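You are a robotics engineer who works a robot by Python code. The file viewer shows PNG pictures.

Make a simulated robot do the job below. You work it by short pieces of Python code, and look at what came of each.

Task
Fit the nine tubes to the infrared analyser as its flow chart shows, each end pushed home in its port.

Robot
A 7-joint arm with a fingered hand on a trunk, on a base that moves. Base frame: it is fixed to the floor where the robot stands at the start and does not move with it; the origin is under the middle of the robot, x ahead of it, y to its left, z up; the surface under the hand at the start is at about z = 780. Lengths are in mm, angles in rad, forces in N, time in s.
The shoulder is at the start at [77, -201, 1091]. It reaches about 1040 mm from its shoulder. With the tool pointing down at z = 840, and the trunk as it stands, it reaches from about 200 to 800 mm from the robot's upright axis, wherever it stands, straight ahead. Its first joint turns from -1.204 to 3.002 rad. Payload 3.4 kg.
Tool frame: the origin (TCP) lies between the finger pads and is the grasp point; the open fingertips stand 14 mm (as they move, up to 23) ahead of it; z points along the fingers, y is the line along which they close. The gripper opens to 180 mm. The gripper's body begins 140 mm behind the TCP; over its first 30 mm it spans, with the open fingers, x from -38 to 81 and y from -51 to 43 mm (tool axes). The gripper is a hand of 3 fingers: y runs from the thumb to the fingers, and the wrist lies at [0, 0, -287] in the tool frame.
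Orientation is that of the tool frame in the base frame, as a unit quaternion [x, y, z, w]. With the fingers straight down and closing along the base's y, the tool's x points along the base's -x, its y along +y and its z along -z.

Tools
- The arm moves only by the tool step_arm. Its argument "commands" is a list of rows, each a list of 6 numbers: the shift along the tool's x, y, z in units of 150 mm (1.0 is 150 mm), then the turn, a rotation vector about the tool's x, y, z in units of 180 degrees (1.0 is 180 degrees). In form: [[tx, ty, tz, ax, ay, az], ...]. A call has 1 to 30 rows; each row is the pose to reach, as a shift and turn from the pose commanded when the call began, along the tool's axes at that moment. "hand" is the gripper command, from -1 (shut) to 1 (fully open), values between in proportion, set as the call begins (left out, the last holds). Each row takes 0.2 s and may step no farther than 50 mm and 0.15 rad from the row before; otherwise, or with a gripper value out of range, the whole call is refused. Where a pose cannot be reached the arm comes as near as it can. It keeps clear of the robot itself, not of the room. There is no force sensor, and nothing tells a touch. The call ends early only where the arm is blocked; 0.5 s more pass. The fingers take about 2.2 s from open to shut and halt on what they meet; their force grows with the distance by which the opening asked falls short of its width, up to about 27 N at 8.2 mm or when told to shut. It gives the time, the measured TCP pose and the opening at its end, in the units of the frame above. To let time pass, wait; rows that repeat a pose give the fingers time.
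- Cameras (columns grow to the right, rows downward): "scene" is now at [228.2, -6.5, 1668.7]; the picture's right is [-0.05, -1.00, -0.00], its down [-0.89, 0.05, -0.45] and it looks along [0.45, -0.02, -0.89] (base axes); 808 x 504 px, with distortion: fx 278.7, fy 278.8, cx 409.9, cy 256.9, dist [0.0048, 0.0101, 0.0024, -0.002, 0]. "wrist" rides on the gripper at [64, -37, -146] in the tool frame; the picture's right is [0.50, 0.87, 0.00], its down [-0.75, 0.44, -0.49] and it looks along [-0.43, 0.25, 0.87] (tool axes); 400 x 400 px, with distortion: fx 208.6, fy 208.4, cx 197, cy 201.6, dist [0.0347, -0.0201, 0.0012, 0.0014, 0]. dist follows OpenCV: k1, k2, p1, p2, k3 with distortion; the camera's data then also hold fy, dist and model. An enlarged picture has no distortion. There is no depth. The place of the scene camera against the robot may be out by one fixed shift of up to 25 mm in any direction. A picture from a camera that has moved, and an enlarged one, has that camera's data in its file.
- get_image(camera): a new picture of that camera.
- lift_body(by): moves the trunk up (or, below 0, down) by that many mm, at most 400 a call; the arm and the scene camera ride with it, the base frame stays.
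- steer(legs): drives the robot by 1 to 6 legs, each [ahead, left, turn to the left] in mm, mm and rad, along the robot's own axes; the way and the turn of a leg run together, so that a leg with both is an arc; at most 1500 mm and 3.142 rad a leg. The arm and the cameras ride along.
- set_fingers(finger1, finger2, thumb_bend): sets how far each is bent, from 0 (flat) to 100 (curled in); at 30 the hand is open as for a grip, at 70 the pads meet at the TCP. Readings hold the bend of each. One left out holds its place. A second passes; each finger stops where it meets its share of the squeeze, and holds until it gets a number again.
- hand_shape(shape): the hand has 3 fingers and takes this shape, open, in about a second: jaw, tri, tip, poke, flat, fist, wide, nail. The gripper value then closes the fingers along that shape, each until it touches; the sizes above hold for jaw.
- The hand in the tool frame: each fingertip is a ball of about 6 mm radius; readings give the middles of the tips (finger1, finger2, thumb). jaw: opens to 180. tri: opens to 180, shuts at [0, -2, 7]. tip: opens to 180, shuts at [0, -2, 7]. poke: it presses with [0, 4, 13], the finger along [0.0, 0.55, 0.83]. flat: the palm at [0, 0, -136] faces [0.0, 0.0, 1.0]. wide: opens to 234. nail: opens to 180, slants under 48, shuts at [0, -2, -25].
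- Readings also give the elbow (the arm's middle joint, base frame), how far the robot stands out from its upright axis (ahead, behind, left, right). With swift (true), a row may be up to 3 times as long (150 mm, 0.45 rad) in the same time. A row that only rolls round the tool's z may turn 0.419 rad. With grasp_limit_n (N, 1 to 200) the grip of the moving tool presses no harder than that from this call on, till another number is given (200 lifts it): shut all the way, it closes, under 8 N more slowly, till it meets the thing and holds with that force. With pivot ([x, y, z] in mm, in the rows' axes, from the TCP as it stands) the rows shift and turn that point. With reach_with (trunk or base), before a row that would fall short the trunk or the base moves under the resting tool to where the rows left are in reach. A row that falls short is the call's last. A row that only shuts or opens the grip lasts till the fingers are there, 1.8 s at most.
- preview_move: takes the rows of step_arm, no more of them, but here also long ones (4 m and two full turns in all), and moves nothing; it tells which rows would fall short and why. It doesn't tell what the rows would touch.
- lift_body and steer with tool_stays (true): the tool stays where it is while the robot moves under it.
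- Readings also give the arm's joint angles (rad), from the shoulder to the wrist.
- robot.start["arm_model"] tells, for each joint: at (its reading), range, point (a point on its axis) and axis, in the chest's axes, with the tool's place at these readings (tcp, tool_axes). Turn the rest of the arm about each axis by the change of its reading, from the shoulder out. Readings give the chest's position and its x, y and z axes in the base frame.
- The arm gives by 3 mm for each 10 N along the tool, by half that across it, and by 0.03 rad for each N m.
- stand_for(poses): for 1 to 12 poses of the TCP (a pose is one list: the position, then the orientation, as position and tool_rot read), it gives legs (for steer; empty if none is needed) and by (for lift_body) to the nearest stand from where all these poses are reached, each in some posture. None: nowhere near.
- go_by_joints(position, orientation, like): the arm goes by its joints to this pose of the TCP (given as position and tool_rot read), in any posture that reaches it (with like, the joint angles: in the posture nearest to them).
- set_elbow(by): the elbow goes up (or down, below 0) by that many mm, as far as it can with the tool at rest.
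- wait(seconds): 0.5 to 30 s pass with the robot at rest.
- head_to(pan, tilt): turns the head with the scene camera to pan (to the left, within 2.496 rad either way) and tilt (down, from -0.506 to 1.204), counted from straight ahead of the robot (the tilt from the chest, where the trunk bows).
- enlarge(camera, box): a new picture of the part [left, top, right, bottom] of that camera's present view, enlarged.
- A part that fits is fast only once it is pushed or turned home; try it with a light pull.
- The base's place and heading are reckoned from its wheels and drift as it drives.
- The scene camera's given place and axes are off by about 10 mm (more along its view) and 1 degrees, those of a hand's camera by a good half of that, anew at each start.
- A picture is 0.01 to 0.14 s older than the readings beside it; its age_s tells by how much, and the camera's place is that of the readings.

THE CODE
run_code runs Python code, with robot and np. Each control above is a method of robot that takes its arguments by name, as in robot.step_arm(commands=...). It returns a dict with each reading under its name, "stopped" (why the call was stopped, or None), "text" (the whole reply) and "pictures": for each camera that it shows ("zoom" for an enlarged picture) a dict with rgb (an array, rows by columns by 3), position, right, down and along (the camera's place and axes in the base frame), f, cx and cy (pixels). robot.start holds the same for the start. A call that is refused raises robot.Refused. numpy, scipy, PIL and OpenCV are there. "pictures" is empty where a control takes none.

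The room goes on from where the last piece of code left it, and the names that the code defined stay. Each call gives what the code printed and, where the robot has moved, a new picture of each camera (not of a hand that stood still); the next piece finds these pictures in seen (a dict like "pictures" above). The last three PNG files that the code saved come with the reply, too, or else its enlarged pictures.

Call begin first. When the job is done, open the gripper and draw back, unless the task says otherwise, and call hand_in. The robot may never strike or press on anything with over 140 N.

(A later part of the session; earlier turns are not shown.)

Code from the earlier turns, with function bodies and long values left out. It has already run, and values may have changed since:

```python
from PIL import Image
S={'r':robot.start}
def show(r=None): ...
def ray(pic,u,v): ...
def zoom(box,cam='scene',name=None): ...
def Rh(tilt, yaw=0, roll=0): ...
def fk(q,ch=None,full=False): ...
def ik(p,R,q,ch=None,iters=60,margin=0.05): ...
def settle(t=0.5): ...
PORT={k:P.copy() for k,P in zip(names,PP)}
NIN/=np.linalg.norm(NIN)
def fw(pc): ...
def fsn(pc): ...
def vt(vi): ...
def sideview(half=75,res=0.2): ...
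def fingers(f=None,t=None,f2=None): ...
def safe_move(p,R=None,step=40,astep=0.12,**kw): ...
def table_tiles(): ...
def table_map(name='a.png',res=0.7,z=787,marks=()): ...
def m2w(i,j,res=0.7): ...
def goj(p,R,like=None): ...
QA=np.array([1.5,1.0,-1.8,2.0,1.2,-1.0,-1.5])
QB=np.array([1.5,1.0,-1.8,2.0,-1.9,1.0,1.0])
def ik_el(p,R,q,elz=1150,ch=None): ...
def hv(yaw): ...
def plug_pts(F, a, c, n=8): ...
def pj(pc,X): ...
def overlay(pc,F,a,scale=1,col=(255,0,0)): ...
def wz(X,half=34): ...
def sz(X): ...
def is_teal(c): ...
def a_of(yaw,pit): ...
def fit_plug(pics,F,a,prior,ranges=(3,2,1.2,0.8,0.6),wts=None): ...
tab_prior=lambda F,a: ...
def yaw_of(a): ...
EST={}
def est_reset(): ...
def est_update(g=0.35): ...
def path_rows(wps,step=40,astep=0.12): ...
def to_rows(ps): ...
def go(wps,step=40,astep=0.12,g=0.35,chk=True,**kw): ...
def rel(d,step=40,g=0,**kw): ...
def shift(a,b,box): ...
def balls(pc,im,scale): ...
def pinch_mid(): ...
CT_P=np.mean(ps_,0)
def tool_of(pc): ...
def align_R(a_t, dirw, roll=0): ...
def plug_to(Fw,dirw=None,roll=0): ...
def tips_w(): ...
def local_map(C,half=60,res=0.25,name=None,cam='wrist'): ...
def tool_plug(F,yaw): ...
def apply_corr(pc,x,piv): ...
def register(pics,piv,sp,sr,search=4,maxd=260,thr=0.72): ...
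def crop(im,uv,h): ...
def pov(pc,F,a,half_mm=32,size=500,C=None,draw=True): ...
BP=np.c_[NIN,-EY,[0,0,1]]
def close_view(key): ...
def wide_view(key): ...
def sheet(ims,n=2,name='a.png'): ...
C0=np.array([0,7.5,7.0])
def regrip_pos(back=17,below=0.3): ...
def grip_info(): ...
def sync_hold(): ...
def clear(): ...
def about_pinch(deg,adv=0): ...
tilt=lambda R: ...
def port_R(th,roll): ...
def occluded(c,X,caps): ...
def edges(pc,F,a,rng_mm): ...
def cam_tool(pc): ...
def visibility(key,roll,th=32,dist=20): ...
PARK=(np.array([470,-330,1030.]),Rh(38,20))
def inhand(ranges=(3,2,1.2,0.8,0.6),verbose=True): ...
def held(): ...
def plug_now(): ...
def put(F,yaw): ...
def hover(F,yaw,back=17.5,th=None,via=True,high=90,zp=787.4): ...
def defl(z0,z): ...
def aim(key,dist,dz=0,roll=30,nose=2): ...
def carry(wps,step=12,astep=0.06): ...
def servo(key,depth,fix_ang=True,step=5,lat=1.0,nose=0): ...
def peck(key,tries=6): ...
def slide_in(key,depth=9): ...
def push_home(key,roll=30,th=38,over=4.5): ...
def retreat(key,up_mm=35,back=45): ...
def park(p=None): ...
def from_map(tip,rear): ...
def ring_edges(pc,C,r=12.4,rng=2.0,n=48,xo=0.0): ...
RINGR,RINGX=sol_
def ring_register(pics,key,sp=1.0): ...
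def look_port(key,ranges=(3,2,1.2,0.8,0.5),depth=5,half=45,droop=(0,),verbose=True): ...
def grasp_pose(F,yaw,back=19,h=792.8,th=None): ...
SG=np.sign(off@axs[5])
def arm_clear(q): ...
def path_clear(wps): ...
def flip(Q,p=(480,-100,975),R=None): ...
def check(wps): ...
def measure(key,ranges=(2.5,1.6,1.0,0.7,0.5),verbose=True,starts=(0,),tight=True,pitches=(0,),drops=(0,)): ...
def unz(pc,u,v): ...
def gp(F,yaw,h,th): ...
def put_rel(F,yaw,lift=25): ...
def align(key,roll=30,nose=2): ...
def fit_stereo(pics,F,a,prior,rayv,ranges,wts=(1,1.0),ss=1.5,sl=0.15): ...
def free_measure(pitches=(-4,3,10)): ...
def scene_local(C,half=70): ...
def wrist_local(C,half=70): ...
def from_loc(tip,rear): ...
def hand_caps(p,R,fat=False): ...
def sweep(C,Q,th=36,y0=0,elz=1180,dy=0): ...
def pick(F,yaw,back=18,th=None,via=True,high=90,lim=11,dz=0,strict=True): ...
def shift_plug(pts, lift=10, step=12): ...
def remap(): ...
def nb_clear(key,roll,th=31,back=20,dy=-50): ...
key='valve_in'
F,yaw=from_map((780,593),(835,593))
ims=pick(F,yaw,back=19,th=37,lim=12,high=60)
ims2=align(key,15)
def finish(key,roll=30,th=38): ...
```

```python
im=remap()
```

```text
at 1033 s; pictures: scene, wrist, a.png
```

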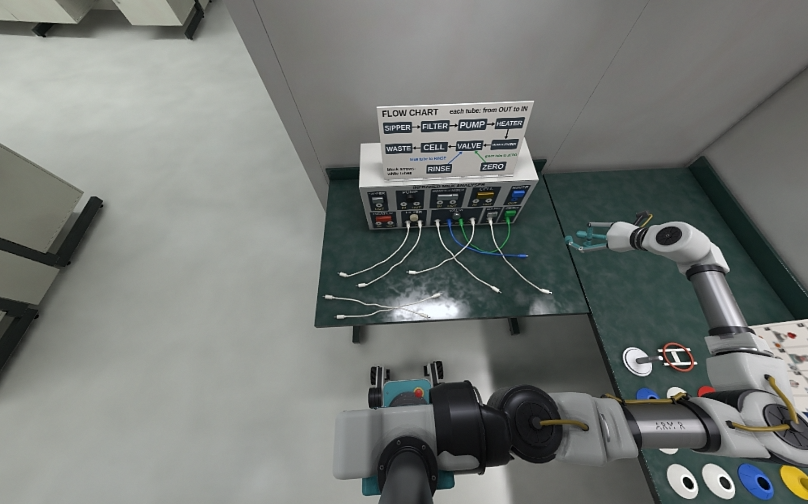

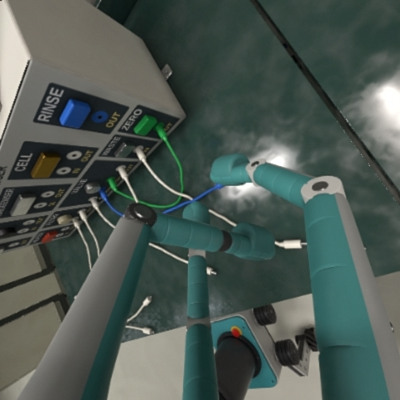

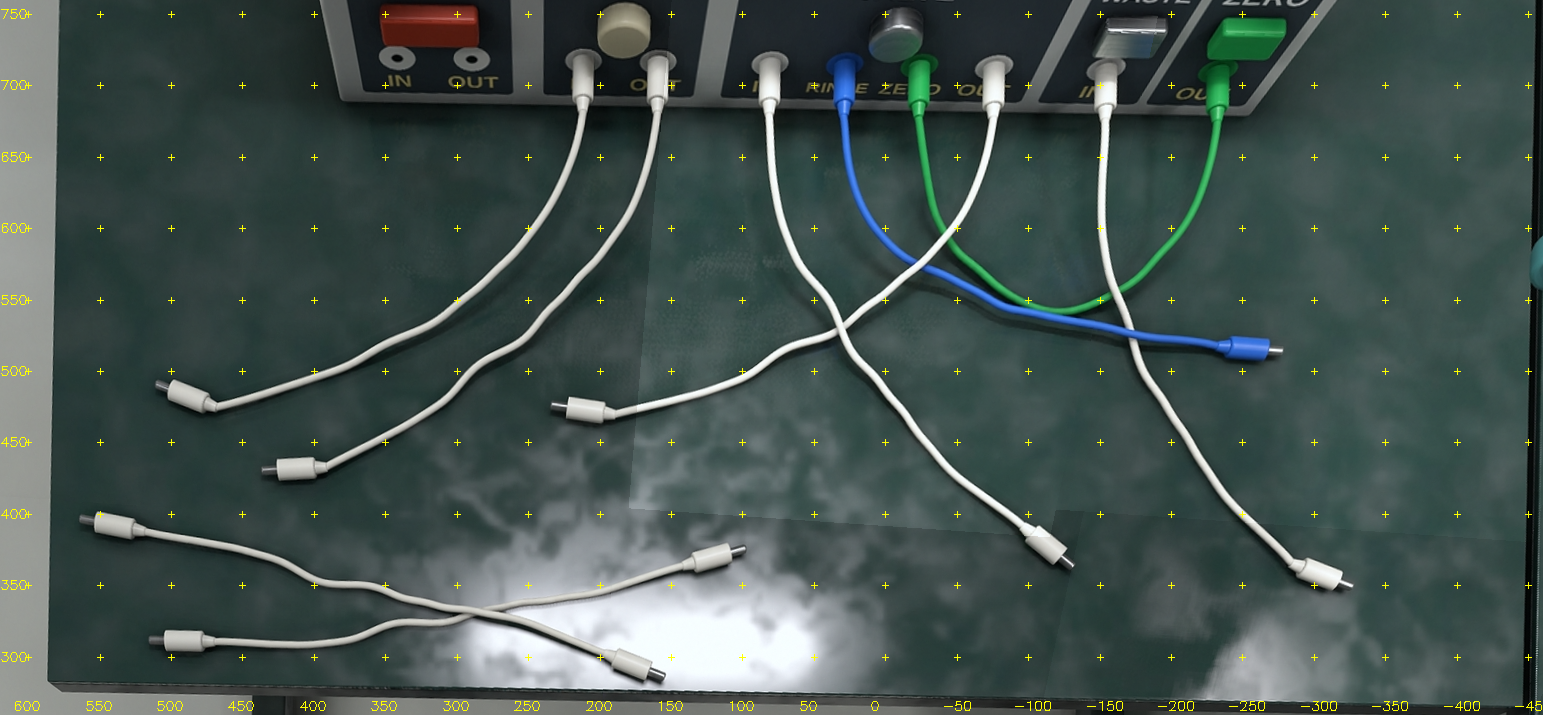

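```python
def arm_occ(q,X,c):
    # least distance (minus link radius) of the sight line to the arm links
    p,R,pts,axs=fk(q,full=True); W=pts[5]; j6=axs[5]*SG
    segs=[(W-j6*15,W+j6*95,55),(W+j6*90,W+j6*90-axs[4]*np.sign(axs[4]@(pts[5]-pts[4]))*330,55),(W,p-R[:,2]*165,52),(p+R@CT_P,p+R@(CT_P+[0,0,-15]),22),(pts[1],pts[3],75)]
    u=(c-X)/np.linalg.norm(c-X); out=[]
    for a,b,r in segs:
        P=a+np.linspace(0,1,10)[:,None]*(b-a)-X; out.append(round(np.linalg.norm(P-np.outer(P@u,u),axis=1).min()-r))
    return out
cam=S['tl'][0]['position']; fingers(67)
for k,rolls in (('homog_out',(-45,-60,-75,-90)),('rinse',(-30,-45,-60,-75)),('homog_in',(-45,-60,-75)),('pump_out',(-45,-60,-75)),('cell_in',(50,65,80)),('cell_out',(50,65,80)),('sipper',(45,60,75)),('pump_in',(45,60,75))):
    for roll in rolls:
        R=port_R(35,roll); p=PORT[k]-NIN*22-R@C0; s=''
        for nm,Q in (('A',QA),('B',QB)):
            q,ok=ik_el(PORT[k]-NIN*22-port_R(35,0)@C0,port_R(35,0),Q,1200)
            for rr in np.linspace(0,roll,8): R=port_R(35,rr); q,ok=ik(PORT[k]-NIN*22-R@C0,R,q)
            s+=' | %s %s %s clr %s occ %s'%(nm,ok,np.round(q[4:],1),arm_clear(q),arm_occ(q,PORT[k]-NIN*10,cam))
        print(k,roll,visibility(k,roll,35,12),s)
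fingers(63)
```

```text
homog_out -45 31/36  | A True [ 0.6 -1.8 -2.1] clr (47, 226) occ [74, 74, 26, 29, 173] | B True [-2.6  1.7  0.8] clr (47, 226) occ [56, -45, 26, 29, 159]
homog_out -60 29/33  | A True [ 0.5 -1.9 -2.1] clr (43, 177) occ [127, 86, 58, 55, 131] | B True [-2.7  1.8  0.7] clr (43, 196) occ [107, -28, 58, 55, 113]
homog_out -75 25/32  | A True [ 0.5 -2.  -2.2] clr (34, 119) occ [172, 97, 84, 84, 101] | B True [-2.8  1.9  0.6] clr (34, 161) occ [155, -4, 84, 84, 80]
homog_out -90 12/25  | A True [ 0.7 -1.9 -2.1] clr (33, 69) occ [207, 72, 104, 111, 52] | B True [-2.8  2.   0.6] clr (33, 108) occ [196, 19, 104, 111, 58]
rinse -30 0/0  | A True [ 0.5 -1.3 -2.4] clr (56, 249) occ [-51, 51, -42, 40, 264] | B True [-2.4  1.3  0.4] clr (56, 249) occ [-50, 18, -42, 40, 252]
rinse -45 16/18  | A True [ 0.3 -1.5 -2.4] clr (52, 218) occ [13, 94, -5, 16, 246] | B True [-2.7  1.4  0.5] clr (52, 226) occ [-19, -40, -5, 16, 227]
rinse -60 31/39  | A True [ 0.2 -1.6 -2.4] clr (46, 163) occ [75, 130, 30, 25, 222] | B True [-2.8  1.6  0.6] clr (46, 196) occ [37, -20, 30, 25, 181]
rinse -75 29/35  | A True [-0.  -1.7 -2.5] clr (38, 103) occ [129, 157, 61, 54, 201] | B True [-2.8  1.6  0.7] clr (38, 161) occ [109, -5, 61, 54, 104]
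homog_in -45 30/34  | A True [ 0.6 -1.8 -2. ] clr (46, 226) occ [87, 66, 33, 34, 155] | B True [-2.6  1.7  0.8] clr (46, 226) occ [71, -37, 33, 34, 141]
homog_in -60 29/32  | A True [ 0.6 -1.9 -2.1] clr (42, 179) occ [138, 78, 64, 61, 112] | B True [-2.6  1.8  0.7] clr (42, 196) occ [121, -34, 64, 61, 96]
homog_in -75 22/30  | A True [ 0.6 -2.  -2.2] clr (33, 121) occ [180, 88, 89, 90, 85] | B True [-2.7  1.9  0.6] clr (33, 161) occ [166, -2, 89, 90, 66]
pump_out -45 30/34  | A True [ 0.8 -1.8 -2. ] clr (45, 226) occ [108, 58, 45, 45, 123] | B True [-2.5  1.8  0.8] clr (45, 226) occ [95, -40, 45, 45, 110]
pump_out -60 28/31  | A True [ 0.7 -1.9 -2.1] clr (40, 180) occ [156, 69, 74, 73, 85] | B True [-2.6  1.8  0.7] clr (40, 196) occ [142, -29, 74, 73, 70]
pump_out -75 17/29  | A True [ 0.7 -1.9 -2.2] clr (31, 120) occ [194, 86, 96, 101, 74] | B True [-2.7  1.9  0.6] clr (31, 161) occ [182, 10, 96, 101, 60]
cell_in 50 22/30  | A True [ 2.  -0.6 -2.8] clr (40, 200) occ [135, 138, 93, 149, 308] | B True [-0.9  0.8 -0.1] clr (40, 200) occ [182, 239, 93, 149, 311]
cell_in 65 8/22  | A True [ 2.1 -0.9 -3. ] clr (40, 158) occ [183, 185, 111, 153, 311] | B True [-0.7  0.9 -0.3] clr (40, 135) occ [215, 253, 111, 153, 311]
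cell_in 80 5/24  | A True [ 1.9 -1.2 -3. ] clr (40, 116) occ [219, 220, 121, 150, 311] | B True [-0.5  1.  -0.4] clr (40, 72) occ [235, 259, 122, 150, 311]
cell_out 50 22/31  | A True [ 2.1 -0.8 -3. ] clr (41, 200) occ [147, 149, 97, 150, 304] | B True [-0.9  0.9 -0.2] clr (41, 199) occ [190, 242, 97, 150, 306]
cell_out 65 7/22  | A True [ 1.9 -1.2 -3. ] clr (42, 158) occ [191, 193, 114, 153, 307] | B True [-0.6  1.  -0.3] clr (41, 135) occ [220, 254, 114, 153, 307]
cell_out 80 5/23  | A False [ 1.5 -1.6 -3. ] clr (46, 115) occ [223, 219, 122, 149, 305] | B True [-0.4  1.2 -0.4] clr (41, 73) occ [238, 259, 123, 149, 307]
sipper 45 30/34  | A True [ 0.7 -0.7 -1.5] clr (34, 213) occ [101, 114, 41, 121, 363] | B True [-2.   0.7  1.1] clr (34, 213) occ [94, 165, 41, 121, 362]
sipper 60 29/32  | A True [ 0.7 -0.4 -1.5] clr (34, 172) occ [149, 156, 70, 139, 365] | B True [-1.7  0.5  0.8] clr (34, 172) occ [142, 212, 70, 139, 365]
sipper 75 21/31  | A True [ 0.7 -0.1 -1.5] clr (34, 130) occ [187, 191, 94, 149, 365] | B True [-1.2  0.4  0.2] clr (34, 98) occ [182, 242, 94, 149, 365]
pump_in 45 30/34  | A True [ 0.9 -0.6 -1.7] clr (35, 213) occ [116, 120, 54, 130, 347] | B True [-1.8  0.7  0.8] clr (35, 213) occ [114, 189, 54, 130, 347]
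pump_in 60 27/34  | A True [ 1.  -0.3 -1.7] clr (36, 172) occ [156, 157, 81, 144, 347] | B True [-1.4  0.5  0.5] clr (35, 172) occ [159, 228, 81, 144, 347]
pump_in 75 14/27  | A True [ 1.3  0.1 -1.8] clr (35, 130) occ [187, 187, 101, 152, 347] | B True [-1.   0.5  0.1] clr (35, 93) occ [197, 248, 101, 152, 347]
at 1034 s; pictures: scene, wrist
```

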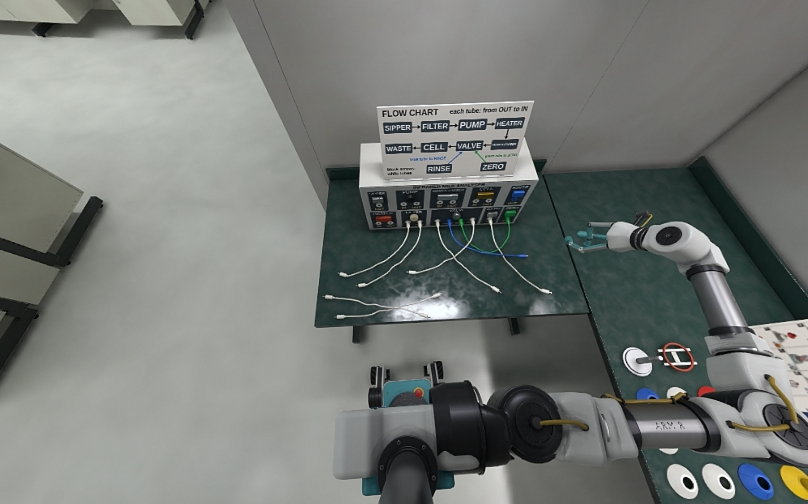

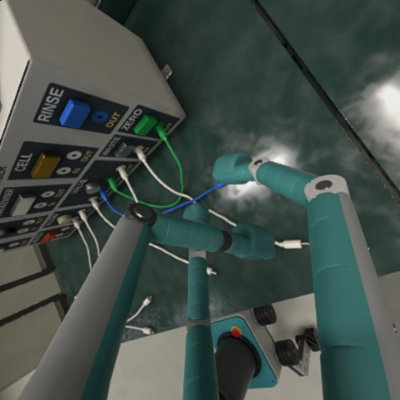

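```python
key='homog_out'
flip(QA)
F,yaw=from_map((1073,567),(1034,535)); print(F,yaw)
go([(np.array([420,-100,930.]),Rh(36,-90))],g=0.5)
ims=pick(F,yaw,back=19,th=37,lim=12,high=60)
wps=[plug_to([400,-135,835],hv(-115)),plug_to([490,-150,850],hv(-75),-10),plug_to([570,-100,870],hv(-30),-30)]
print(path_clear(wps))
carry(wps); i4=free_measure(pitches=(-4,3,10,16))
sheet([np.hstack(ims[1:3]),i4],1)
```

```text
True [ 0.93  1.35 -1.21  2.44  0.59 -1.41 -1.64]
[0.899, 1.354, -1.185, 2.449, 0.583, -1.419, -1.641] [70.2, -308.5, 1202.8]
[ 369.54 -123.25  787.4 ] -129.36931724236476
plug [ 369.67 -121.69  787.58] yaw -130.4 pitch 1.8 [(52, 56)] moved [0.13 1.56 0.18]
at table: shift [-0.61  0.07 -0.06] [(59, 60)] z meas/cmd 799.0/798.9 finger defl [-0.02 -0.01] [ 0.05 -0.01]
inhand F [ 0.04 -6.18 20.57] a [ 0.01 -0.81  0.58] tilt 35.5 back 16.9 off [-0.35 -1.14 -1.59] [(48, 49)] [[9.9, 5.6, 9.4], [-10.8, 7.3, 8.9]]
(array([111, 127]), array([ 1.7 ,  0.67, -2.29,  1.91,  0.91, -1.56, -1.37]))
free: in-hand tilt 32 yaw 0 back 17.8 off [-0.08 -1.85 -2.92] [(48, 53), (39, 43)] [ 0.18 -0.21  0.15] [[9.8, 6.2, 8.1], [-10.8, 7.3, 8.9]]
at 1064 s; pictures: scene, wrist, a.png
```

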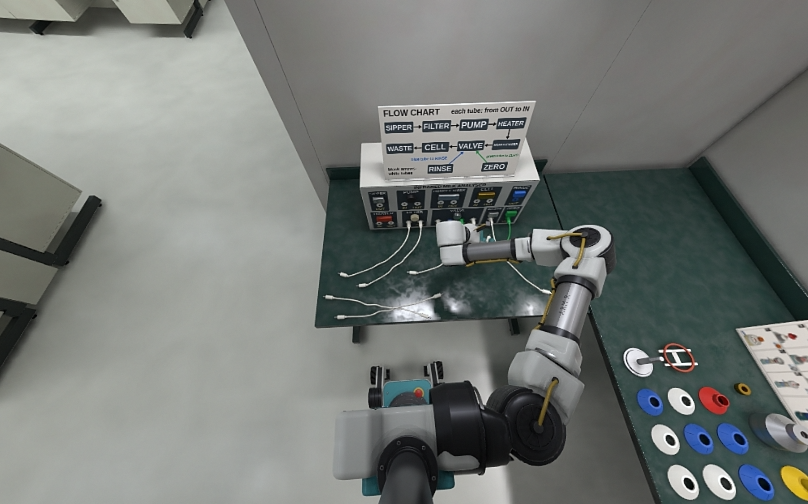

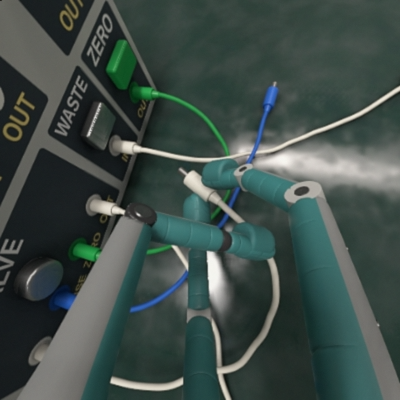

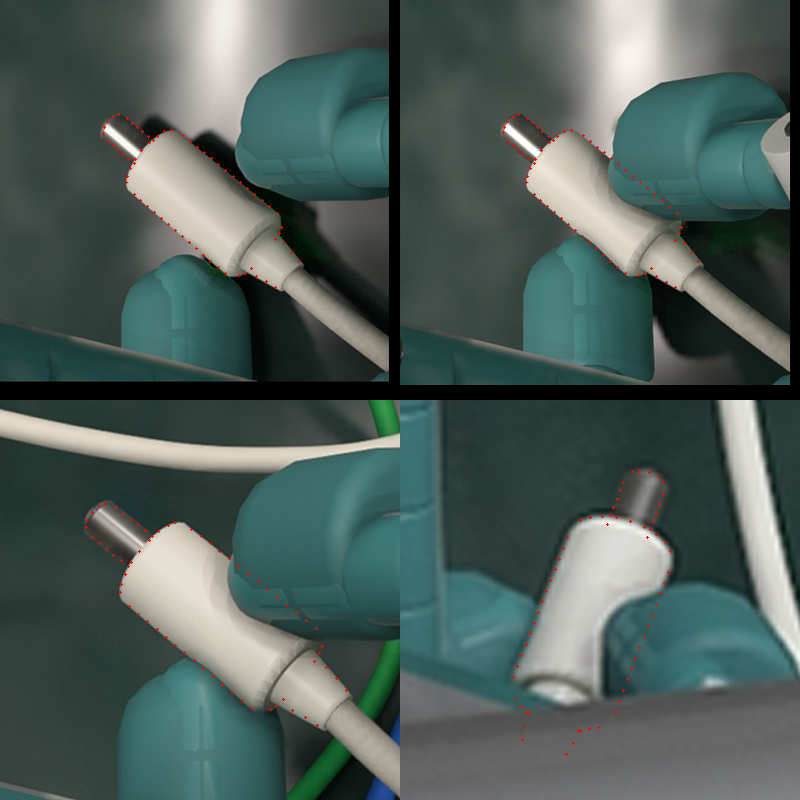

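```python
wps=[plug_to([595,-45,905],hv(-14),-55),aim(key,45,0,roll=-72)]
print(path_clear(wps)); out=[]
for w in wps:
    carry([w]); out.append(free_measure(pitches=(-6,0,6,12)))
sheet(out,1); print(S['r']['joint angles'])
```

```text
(array([ 86, 160]), array([ 1.7 ,  0.16, -2.44,  1.73,  0.88, -1.89, -1.83]))
free: in-hand tilt 30 yaw 1 back 17.3 off [-0.51 -1.38 -2.41] [(46, 51), (30, 32)] [-0.59  0.04 -0.38] [[9.8, 6.2, 8.1], [-10.8, 7.3, 8.9]]
free: in-hand tilt 33 yaw 0 back 17.6 off [-0.25 -1.74 -2.71] [(54, 54), (26, 30)] [ 1.15 -0.52  0.76] [[9.8, 6.2, 8.1], [-10.8, 7.3, 8.9]]
[1.698, 0.168, -2.431, 1.747, 0.881, -1.904, -1.817]
at 1070 s; pictures: scene, wrist, a.png
```

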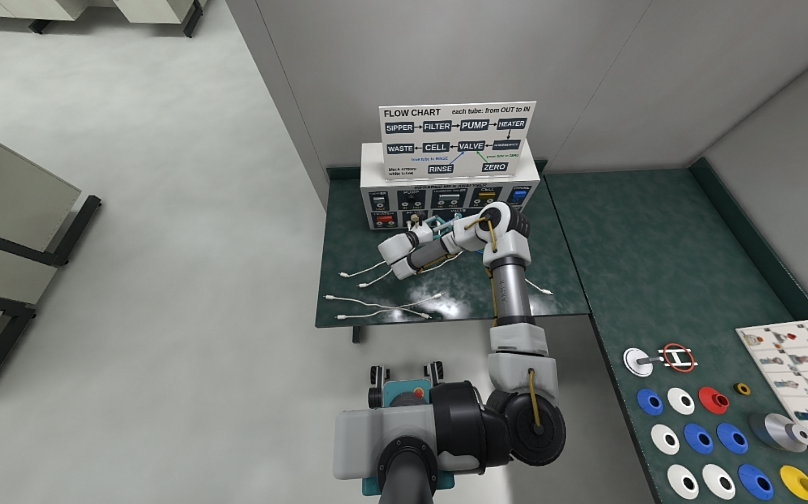

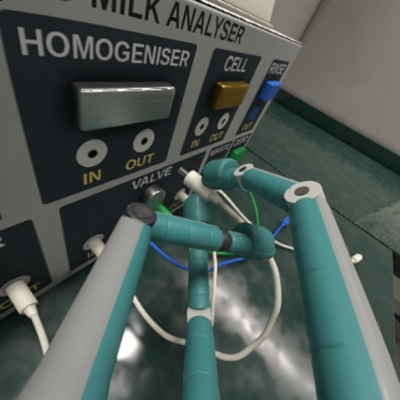

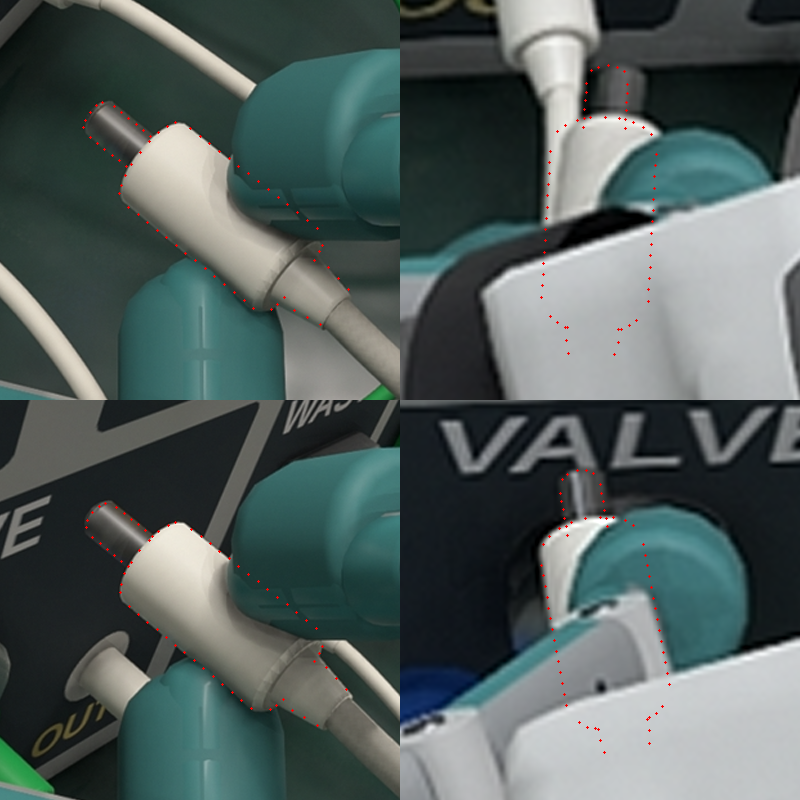

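```python
zb=fw(zoom([50,50,300,180],'wrist')); Image.fromarray(zb['rgb']).save('a.png'); print(zb['rgb'].shape)
# orthographic resample on the panel plane from the parked scene tiles
print(RINGR,RINGX,BP)
```

```text
(400, 400, 3)
12.21862031444333 0.297303410664972 [[ 1.    0.02  0.  ]
 [-0.02  1.    0.  ]
 [ 0.   -0.    1.  ]]
at 1070 s; pictures: a.png
```

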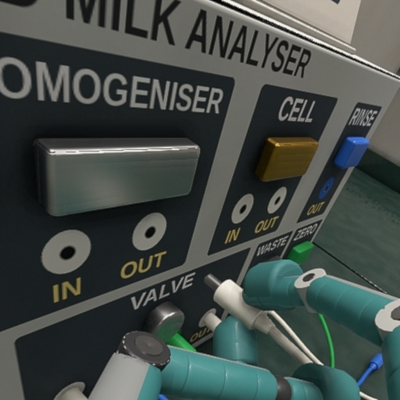

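```python
def onpanel(pc,u,v,off=0):
    o,d=ray(pc,u,v); t=((PORT[key]-NIN*off-o)@NIN)/(d@NIN); return BP.T@(o+d*t-PORT[key])
for nm,uv in (('port out',(149,232)),('port in',(66,252)),('base TL',(33,139)),('base BL',(39,200)),('base TR',(190,137))): print(nm,onpanel(zb,*uv))
for off in (8,12,16,20):
    print(off,[np.round(onpanel(zb,*uv,off)[1:],1).tolist() for uv in ((46,152),(50,216),(199,146),(190,195))])
def front(key,roll,th,back):
    R=port_R(th,roll); p=PORT[key]-NIN*back-R@C0
    return [(np.round(BP.T@(b-PORT[key])).tolist(),r) for a,b,r in hand_caps(p,R,True)]
print(front(key,-72,31,19.5))
```

```text
port out [ 0.   -0.3  -0.89]
port in [ 0.   50.48 -0.52]
base TL [ 0.   62.05 51.25]
base BL [-0.   61.46 27.94]
base TR [  0.   -16.75  51.88]
8 [[62.0, 50.6], [61.7, 25.6], [-15.6, 51.1], [-18.1, 24.4]]
12 [[64.2, 52.5], [63.9, 28.4], [-10.8, 53.1], [-13.3, 27.2]]
16 [[66.4, 54.5], [66.1, 31.2], [-6.1, 55.0], [-8.4, 30.1]]
20 [[68.6, 56.5], [68.3, 34.0], [-1.3, 57.0], [-3.5, 32.9]]
[([-76.0, 36.0, 63.0], 9.5), ([-42.0, 3.0, 37.0], 9.5), ([-33.0, 0.0, 26.0], 8), ([-19.0, -8.0, 14.0], 12), ([-76.0, 66.0, -30.0], 9.5), ([-43.0, 24.0, -29.0], 9.5), ([-33.0, 16.0, -22.0], 8), ([-20.0, 2.0, -18.0], 12), ([-20.0, 76.0, 25.0], 9), ([-57.0, 36.0, 12.0], 9), ([-72.0, 11.0, 4.0], 12.5), ([-166.0, 246.0, 80.0], 50)]
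at 1070 s; pictures: none, as the robot has not moved
```

```python
ims2=align(key,-72,nose=0); sheet(ims2,1)
```

```text
tip [-21.5   -0.9   -0.94] ang [0.31 0.  ] [(54, 54), (26, 29)] tilt 33/32 back 17.6 s 0.2 off [-0.53 -1.47 -2.33] | 4 ports  | 6 ports 
tip [-7.88 -0.1   0.31] ang [-1.16 -1.87] [(49, 50), (28, 32)] tilt 33/34 back 17.7 s -0.2 off [-0.51 -1.56 -2.31] | ring 72  | 6 ports
at 1073 s; pictures: scene, wrist, a.png
```

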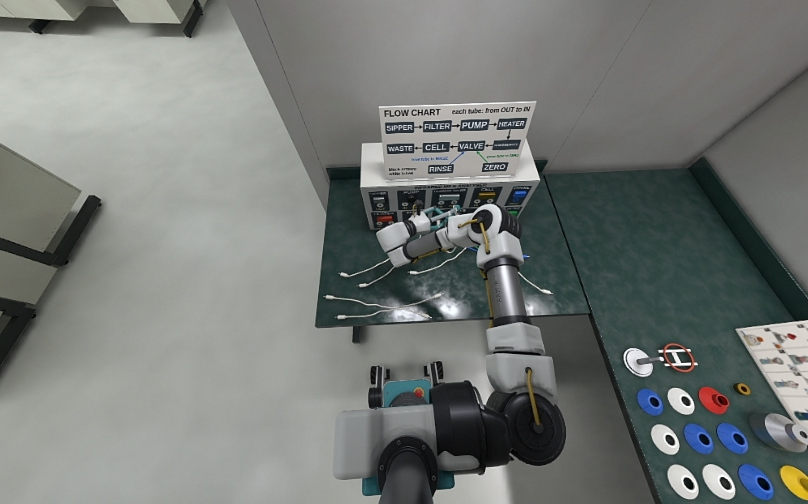

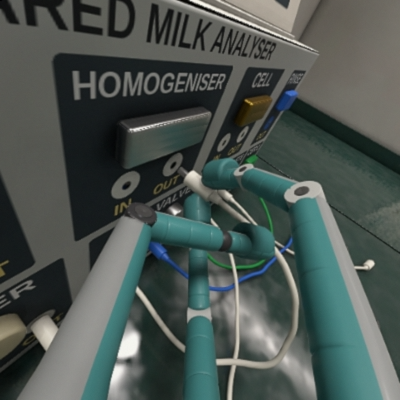

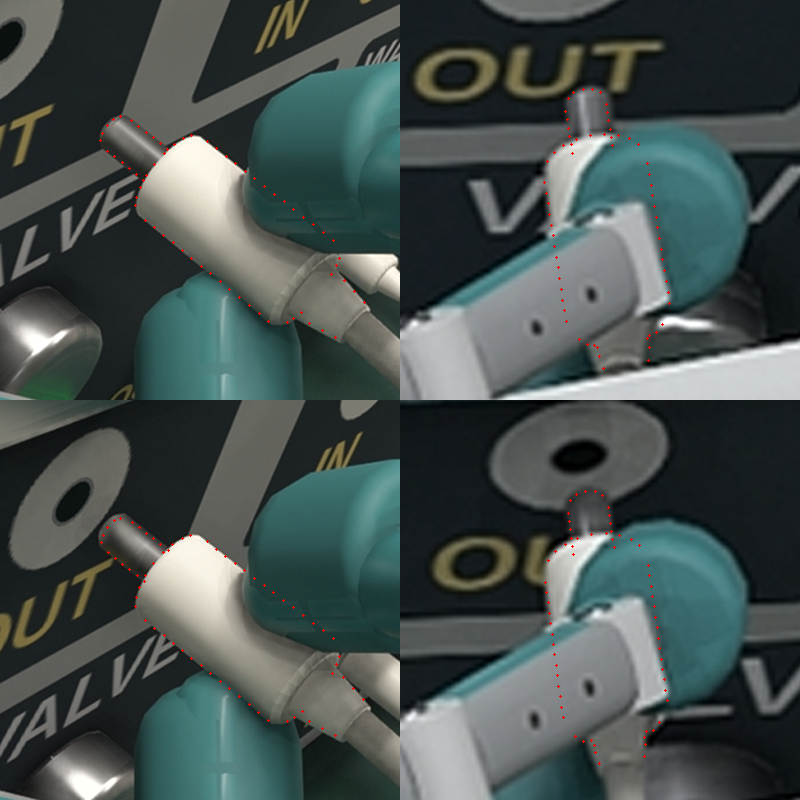

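```python
ims=peck(key,5)[-2:]; ims+=slide_in(key); sheet(ims)
```

```text
tip [-2.82  0.66  0.51] ang [ 0.47 -0.35] [(52, 52), (27, 33)] tilt 33/32 back 17.5 s -0.2 off [-0.49 -1.56 -2.48] | ring 67  | 5 ports 
tip [-2.64 -0.5  -0.08] ang [ 0.24 -0.52] [(51, 51), (26, 31)] tilt 33/33 back 17.6 s 0.1 off [-0.5  -1.58 -2.47] | ring 67  | 5 ports 
tip [-2.42  0.74  0.6 ] ang [ 0.65 -0.21] [(53, 53), (25, 29)] tilt 33/32 back 17.6 s 0.2 off [-0.53 -1.54 -2.47] | ring 67  | 5 ports 
tip [-3.49 -0.53 -0.85] ang [-0.46 -1.06] [(52, 52), (26, 28)] tilt 33/33 back 17.6 s -0.0 off [-0.54 -1.54 -2.36] | ring 66  | 5 ports 
tip [ 1.57 -0.26 -0.28] ang [-0.46 -1.59] [(43, 43), (22, 24)] tilt 33/34 back 17.6 s -0.4 off [-0.35 -1.75 -2.66] | ring 67  | 5 ports 
ENTERED
gap 2.83 F off [ 0.14 -0.16] ang [-0.64 -1.13] [(39, 40), (14, 16)] | ring 48 [-0.45  0.14 -0.34] | 5 ports rms 0.04 
   back 17.5 off [-0.54 -1.59 -2.41] [[9.8, 6.2, 8.1], [-10.8, 7.3, 8.9]]
gap 4.12 F off [-0.58 -0.44] ang [5.11 4.36] [(48, 48), (23, 23)] | ring 50 [-0.41  0.04 -0.39] | 5 ports rms 0.02
at 1082 s; pictures: scene, wrist, a.png
```

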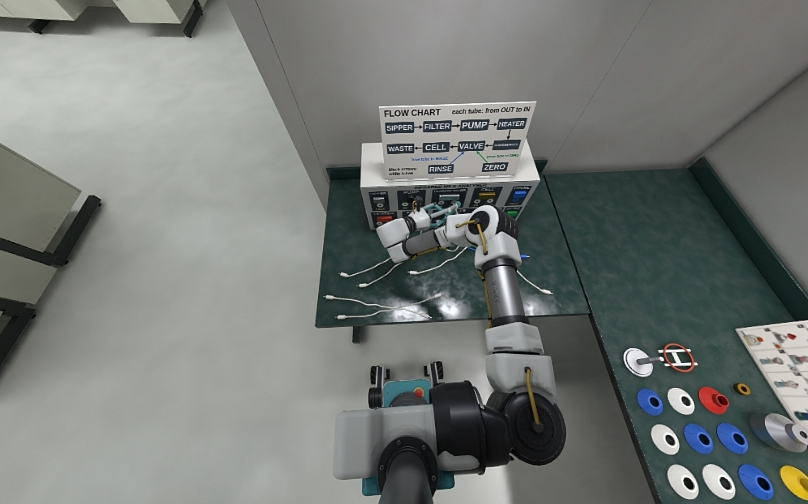

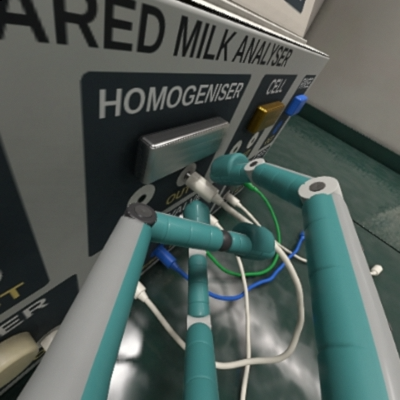

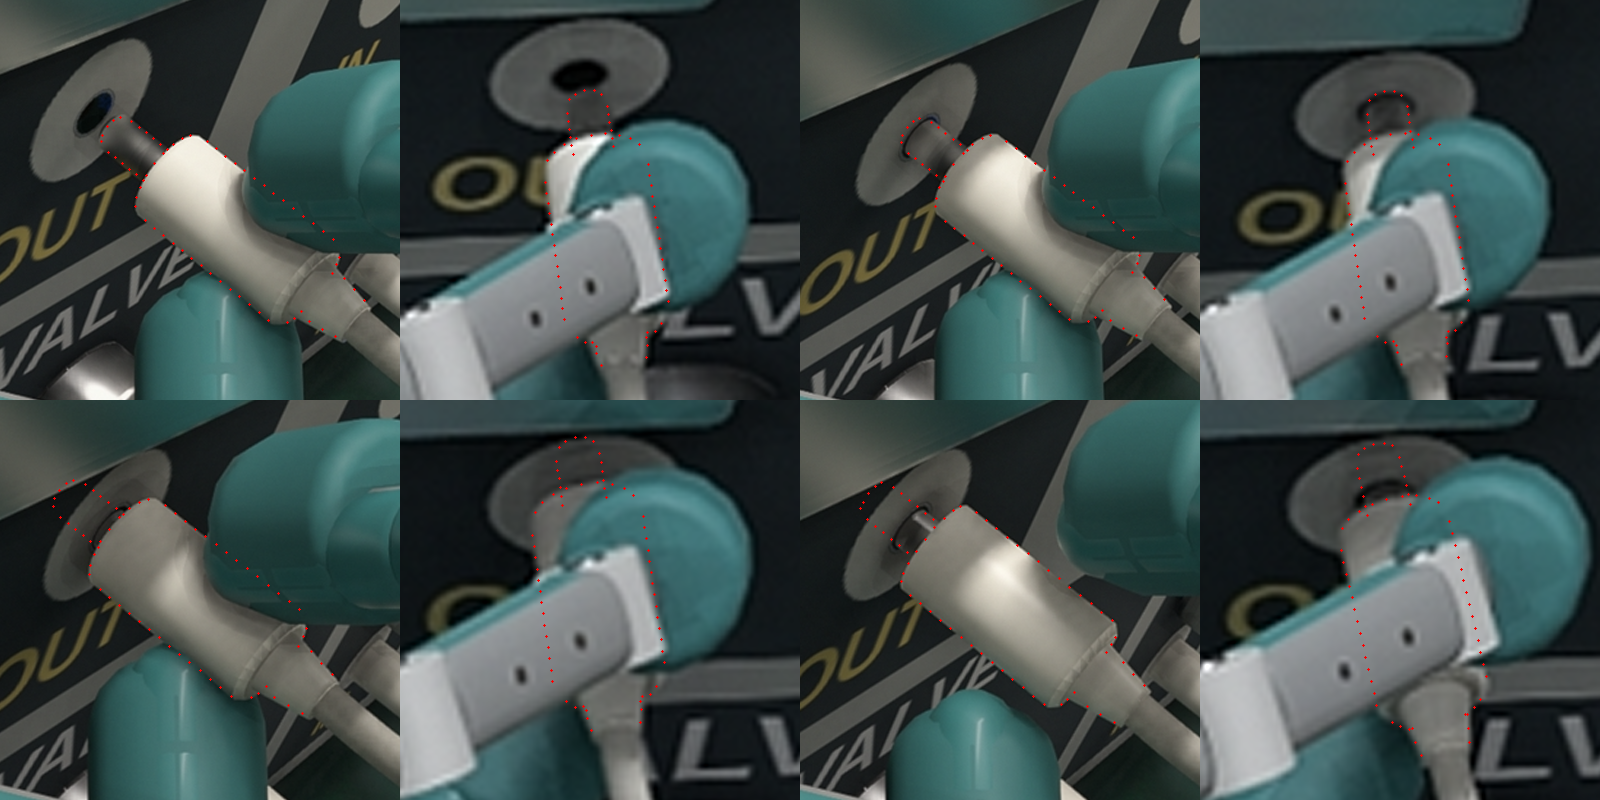

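```python
i2,ok=push_home(key,-72,36); sheet(i2)
if ok: retreat(key)
```

```text
gap 4.07 F off [-0.64 -0.52] ang [5.03 4.17] [(51, 51), (22, 25)] | ring 58 [ 0.69 -0.7   0.51] | 5 ports rms 0.03 
regrip corr [-0.75  0.44  0.39]
gap 0.36 F off [-0.21 -0.31] ang [2.88 2.56] [(40, 40), (19, 19)] | ring 57 [ 0.39 -0.58  1.32] | 5 ports rms 0.03 
   back 18.8 off [0.2  0.5  0.77] [[11.1, 4.5, 9.5], [-9.9, 2.4, 9.7]]
gap 0.07 F off [-0.17 -0.16] ang [-0.78 -0.94] [(30, 31), (8, 8)] | ring 58 [-0.21 -1.03 -0.34] | 5 ports rms 0.03 
   back 18.6 off [0.07 0.38 0.5 ] [[11.4, 6.0, 8.6], [-10.1, 5.9, 8.8]]
   arm give [-0.65  0.97  0.35]
gap 0.03 F off [-0.02  0.01] ang [-0.2   0.08] [(36, 36), (17, 19)] | ring 57 [ 0.85 -0.99  0.83] | 5 ports rms 0.03 
LATCHED
at 1094 s; pictures: scene, wrist, a.png
```

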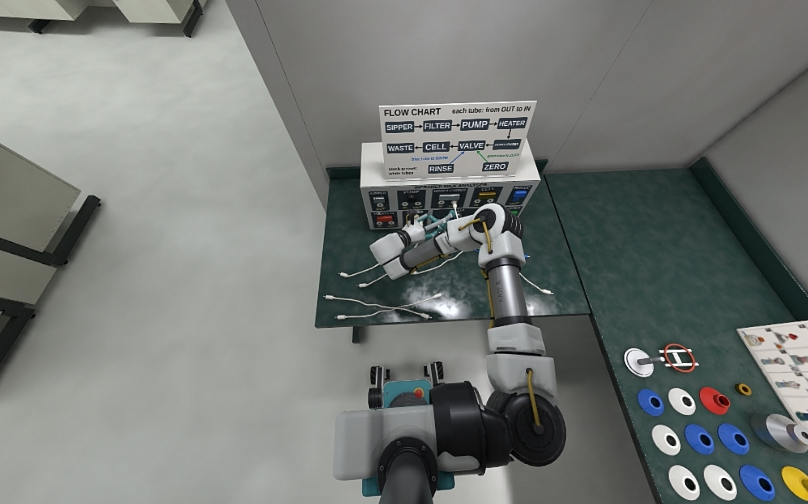

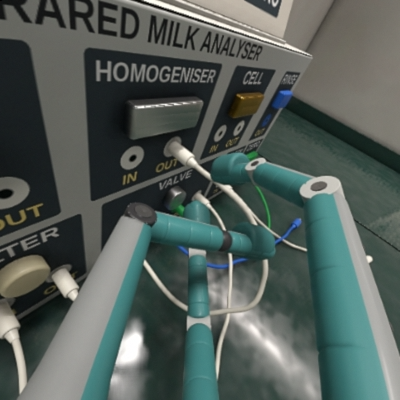

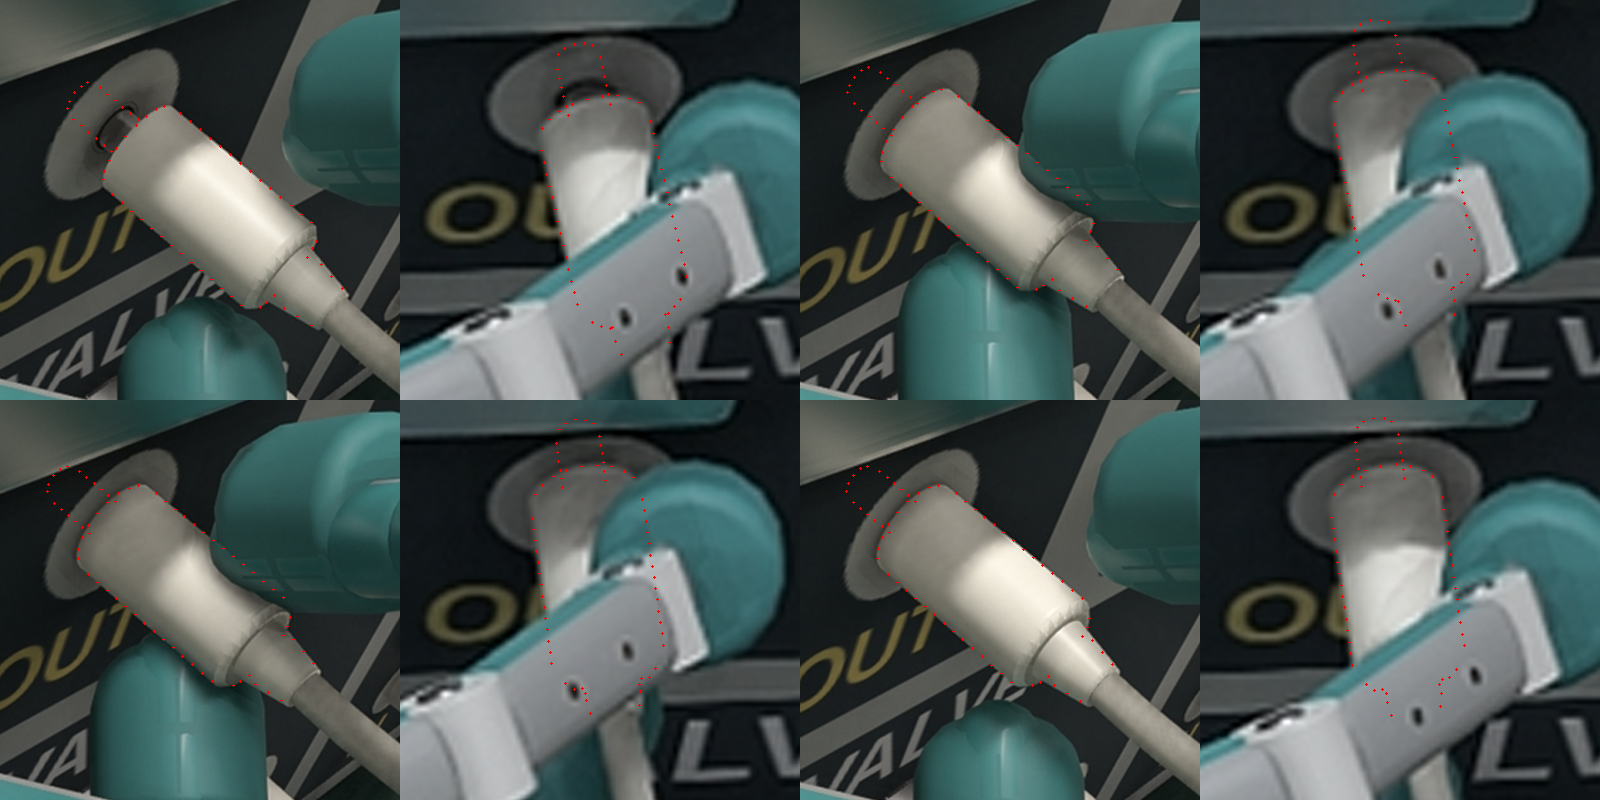

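```python
PARKA=(np.array([450.,-330,1030]),Rh(38,-15))
def famA(): return S['r']['joint angles'][5]<0
def remap():
    up=np.cross(EST['R'][:,0],NIN)
    if EST['p'][0]>560: go([(EST['p']+up*25-NIN*20,None,15),(EST['p']+up*30-NIN*60+[0,0,40],None,25)],g=0.5)
    go([(np.array([min(EST['p'][0],500),EST['p'][1],max(EST['p'][2],1000)]),None)],g=0.5)
    go([(np.array([460,np.clip(EST['p'][1],-200,60),1030.]),Rh(35,-10))],g=0.5)
    park(PARKA if famA() else None); return table_map('a.png')
im=remap(); Image.fromarray(zoom([340,170,560,300])['rgb']).save('b.png')
```

```text
Traceback (most recent call last):
  File "code124", line 9, in <module>
    im=remap(); Image.fromarray(zoom([340,170,560,300])['rgb']).save('b.png')
  File "code124", line 7, in remap
    go([(np.array([460,np.clip(EST['p'][1],-200,60),1030.]),Rh(35,-10))],g=0.5)
    ~~^^^^^^^^^^^^^^^^^^^^^^^^^^^^^^^^^^^^^^^^^^^^^^^^^^^^^^^^^^^^^^^^^^^^^^^^^
  File "code29", line 26, in go
    if 'every row' not in txt: raise RuntimeError(txt)
                               ^^^^^^^^^^^^^^^^^^^^^^^
RuntimeError: would fall short: row 9 (row 9: joint 4, 6 at its end (1 is at the shoulder); short by 6.0 mm and 0.087 rad; another posture of the arm reaches the last pose; with reach_with the robot looks for a place from which the rows are in reach)
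at 1096 s; pictures: scene, wrist
```

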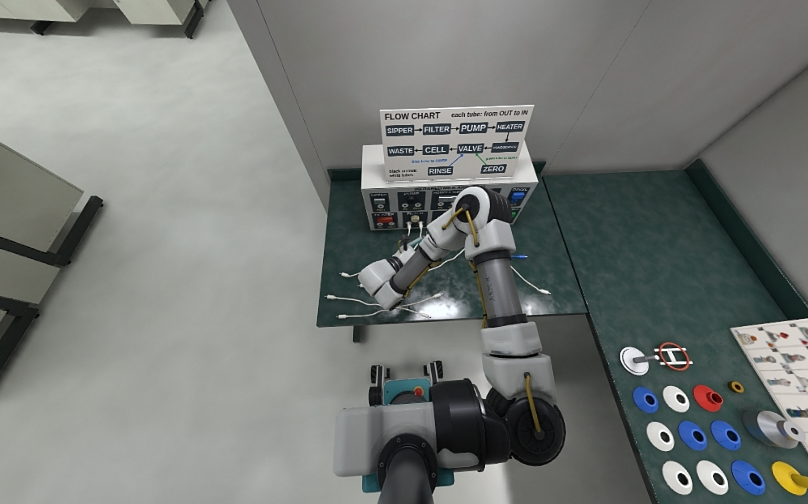

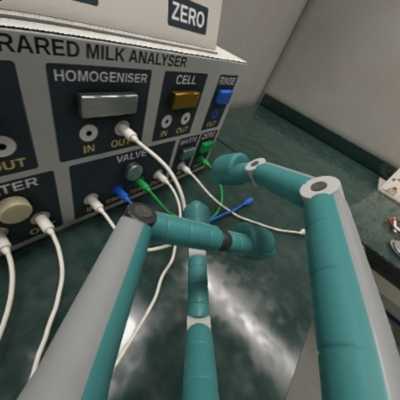

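```python
show()
for tgt in ([(np.array([540,-60,1030.]),Rh(35,-20))],[(np.array([540,-60,1030.]),Rh(35,-20)),PARKA],[(np.array([540,-60,1030.]),Rh(35,-20)),(np.array([500,-330,1030.]),Rh(35,-20))]):
    print(check(tgt),path_clear(tgt))
```

```text
t 1096.3
position [499.6, 107.9, 1019.0]
tool_rot [0.669, -0.421, 0.57, 0.225]
grip_width 50.0
bend [64.0, 64.0, 100.0]
fingertips [[16.7, 9.8, 8.2], [-17.7, 9.5, 7.2], [0.0, 53.4, -38.4]]
joint angles [1.861, 0.002, -2.421, 2.086, 1.206, -2.021, -1.499]
elbow [351.6, 82.5, 1358.1]
robot x, y, heading [-49.2, 262.5, -0.004]
trunk travel left (down, up) [-385.0, 158.0]
every row is in reach (array([196, 241]), array([ 2.1 ,  1.11, -2.33,  2.29,  0.9 , -1.21, -1.46]))
every row is in reach (array([196, 241]), array([ 2.27,  1.87, -2.25,  2.15,  1.01, -1.11, -2.47]))
every row is in reach (array([196, 241]), array([ 2.27,  1.65, -2.33,  2.02,  1.04, -1.09, -2.28]))
at 1096 s; pictures: scene, wrist
```

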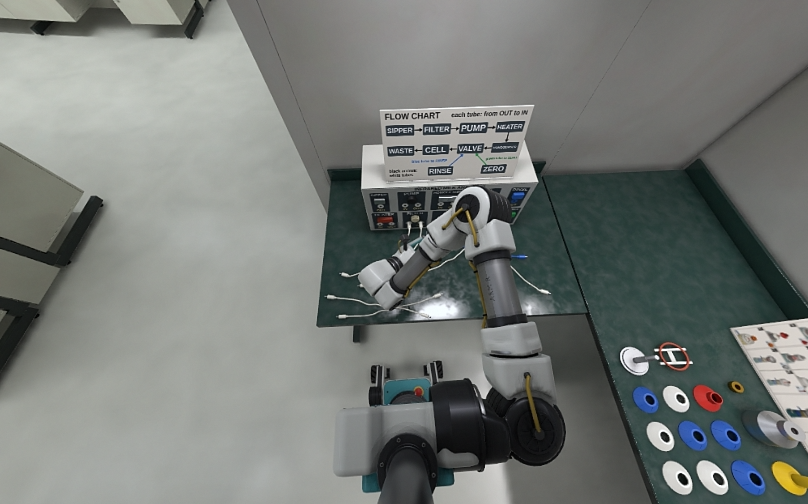

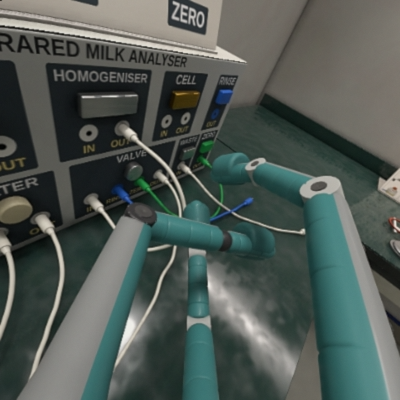

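```python
PARKA=(np.array([500,-340,1030.]),Rh(35,-15))
def remap():
    up=np.cross(EST['R'][:,0],NIN)
    if EST['p'][0]>560: go([(EST['p']+up*25-NIN*20,None,15),(EST['p']+up*30-NIN*50+[0,0,40],None,25)],g=0.5)
    go([(np.array([min(EST['p'][0],540),EST['p'][1],max(EST['p'][2],1015)]),None)],g=0.5)
    go([(np.array([540,np.clip(EST['p'][1],-200,-40),1030.]),Rh(35,-15)),PARKA if famA() else PARK],g=0.5); settle(); return table_map('a.png')
im=remap(); Image.fromarray(zoom([340,170,560,300])['rgb']).save('b.png'); print(S['r']['joint angles'],S['r']['elbow'])
```

```text
[1.89, 1.662, -1.944, 2.004, 1.119, -1.025, -2.416] [-29.4, -323.9, 1266.0]
at 1102 s; pictures: scene, wrist, a.png, b.png
```

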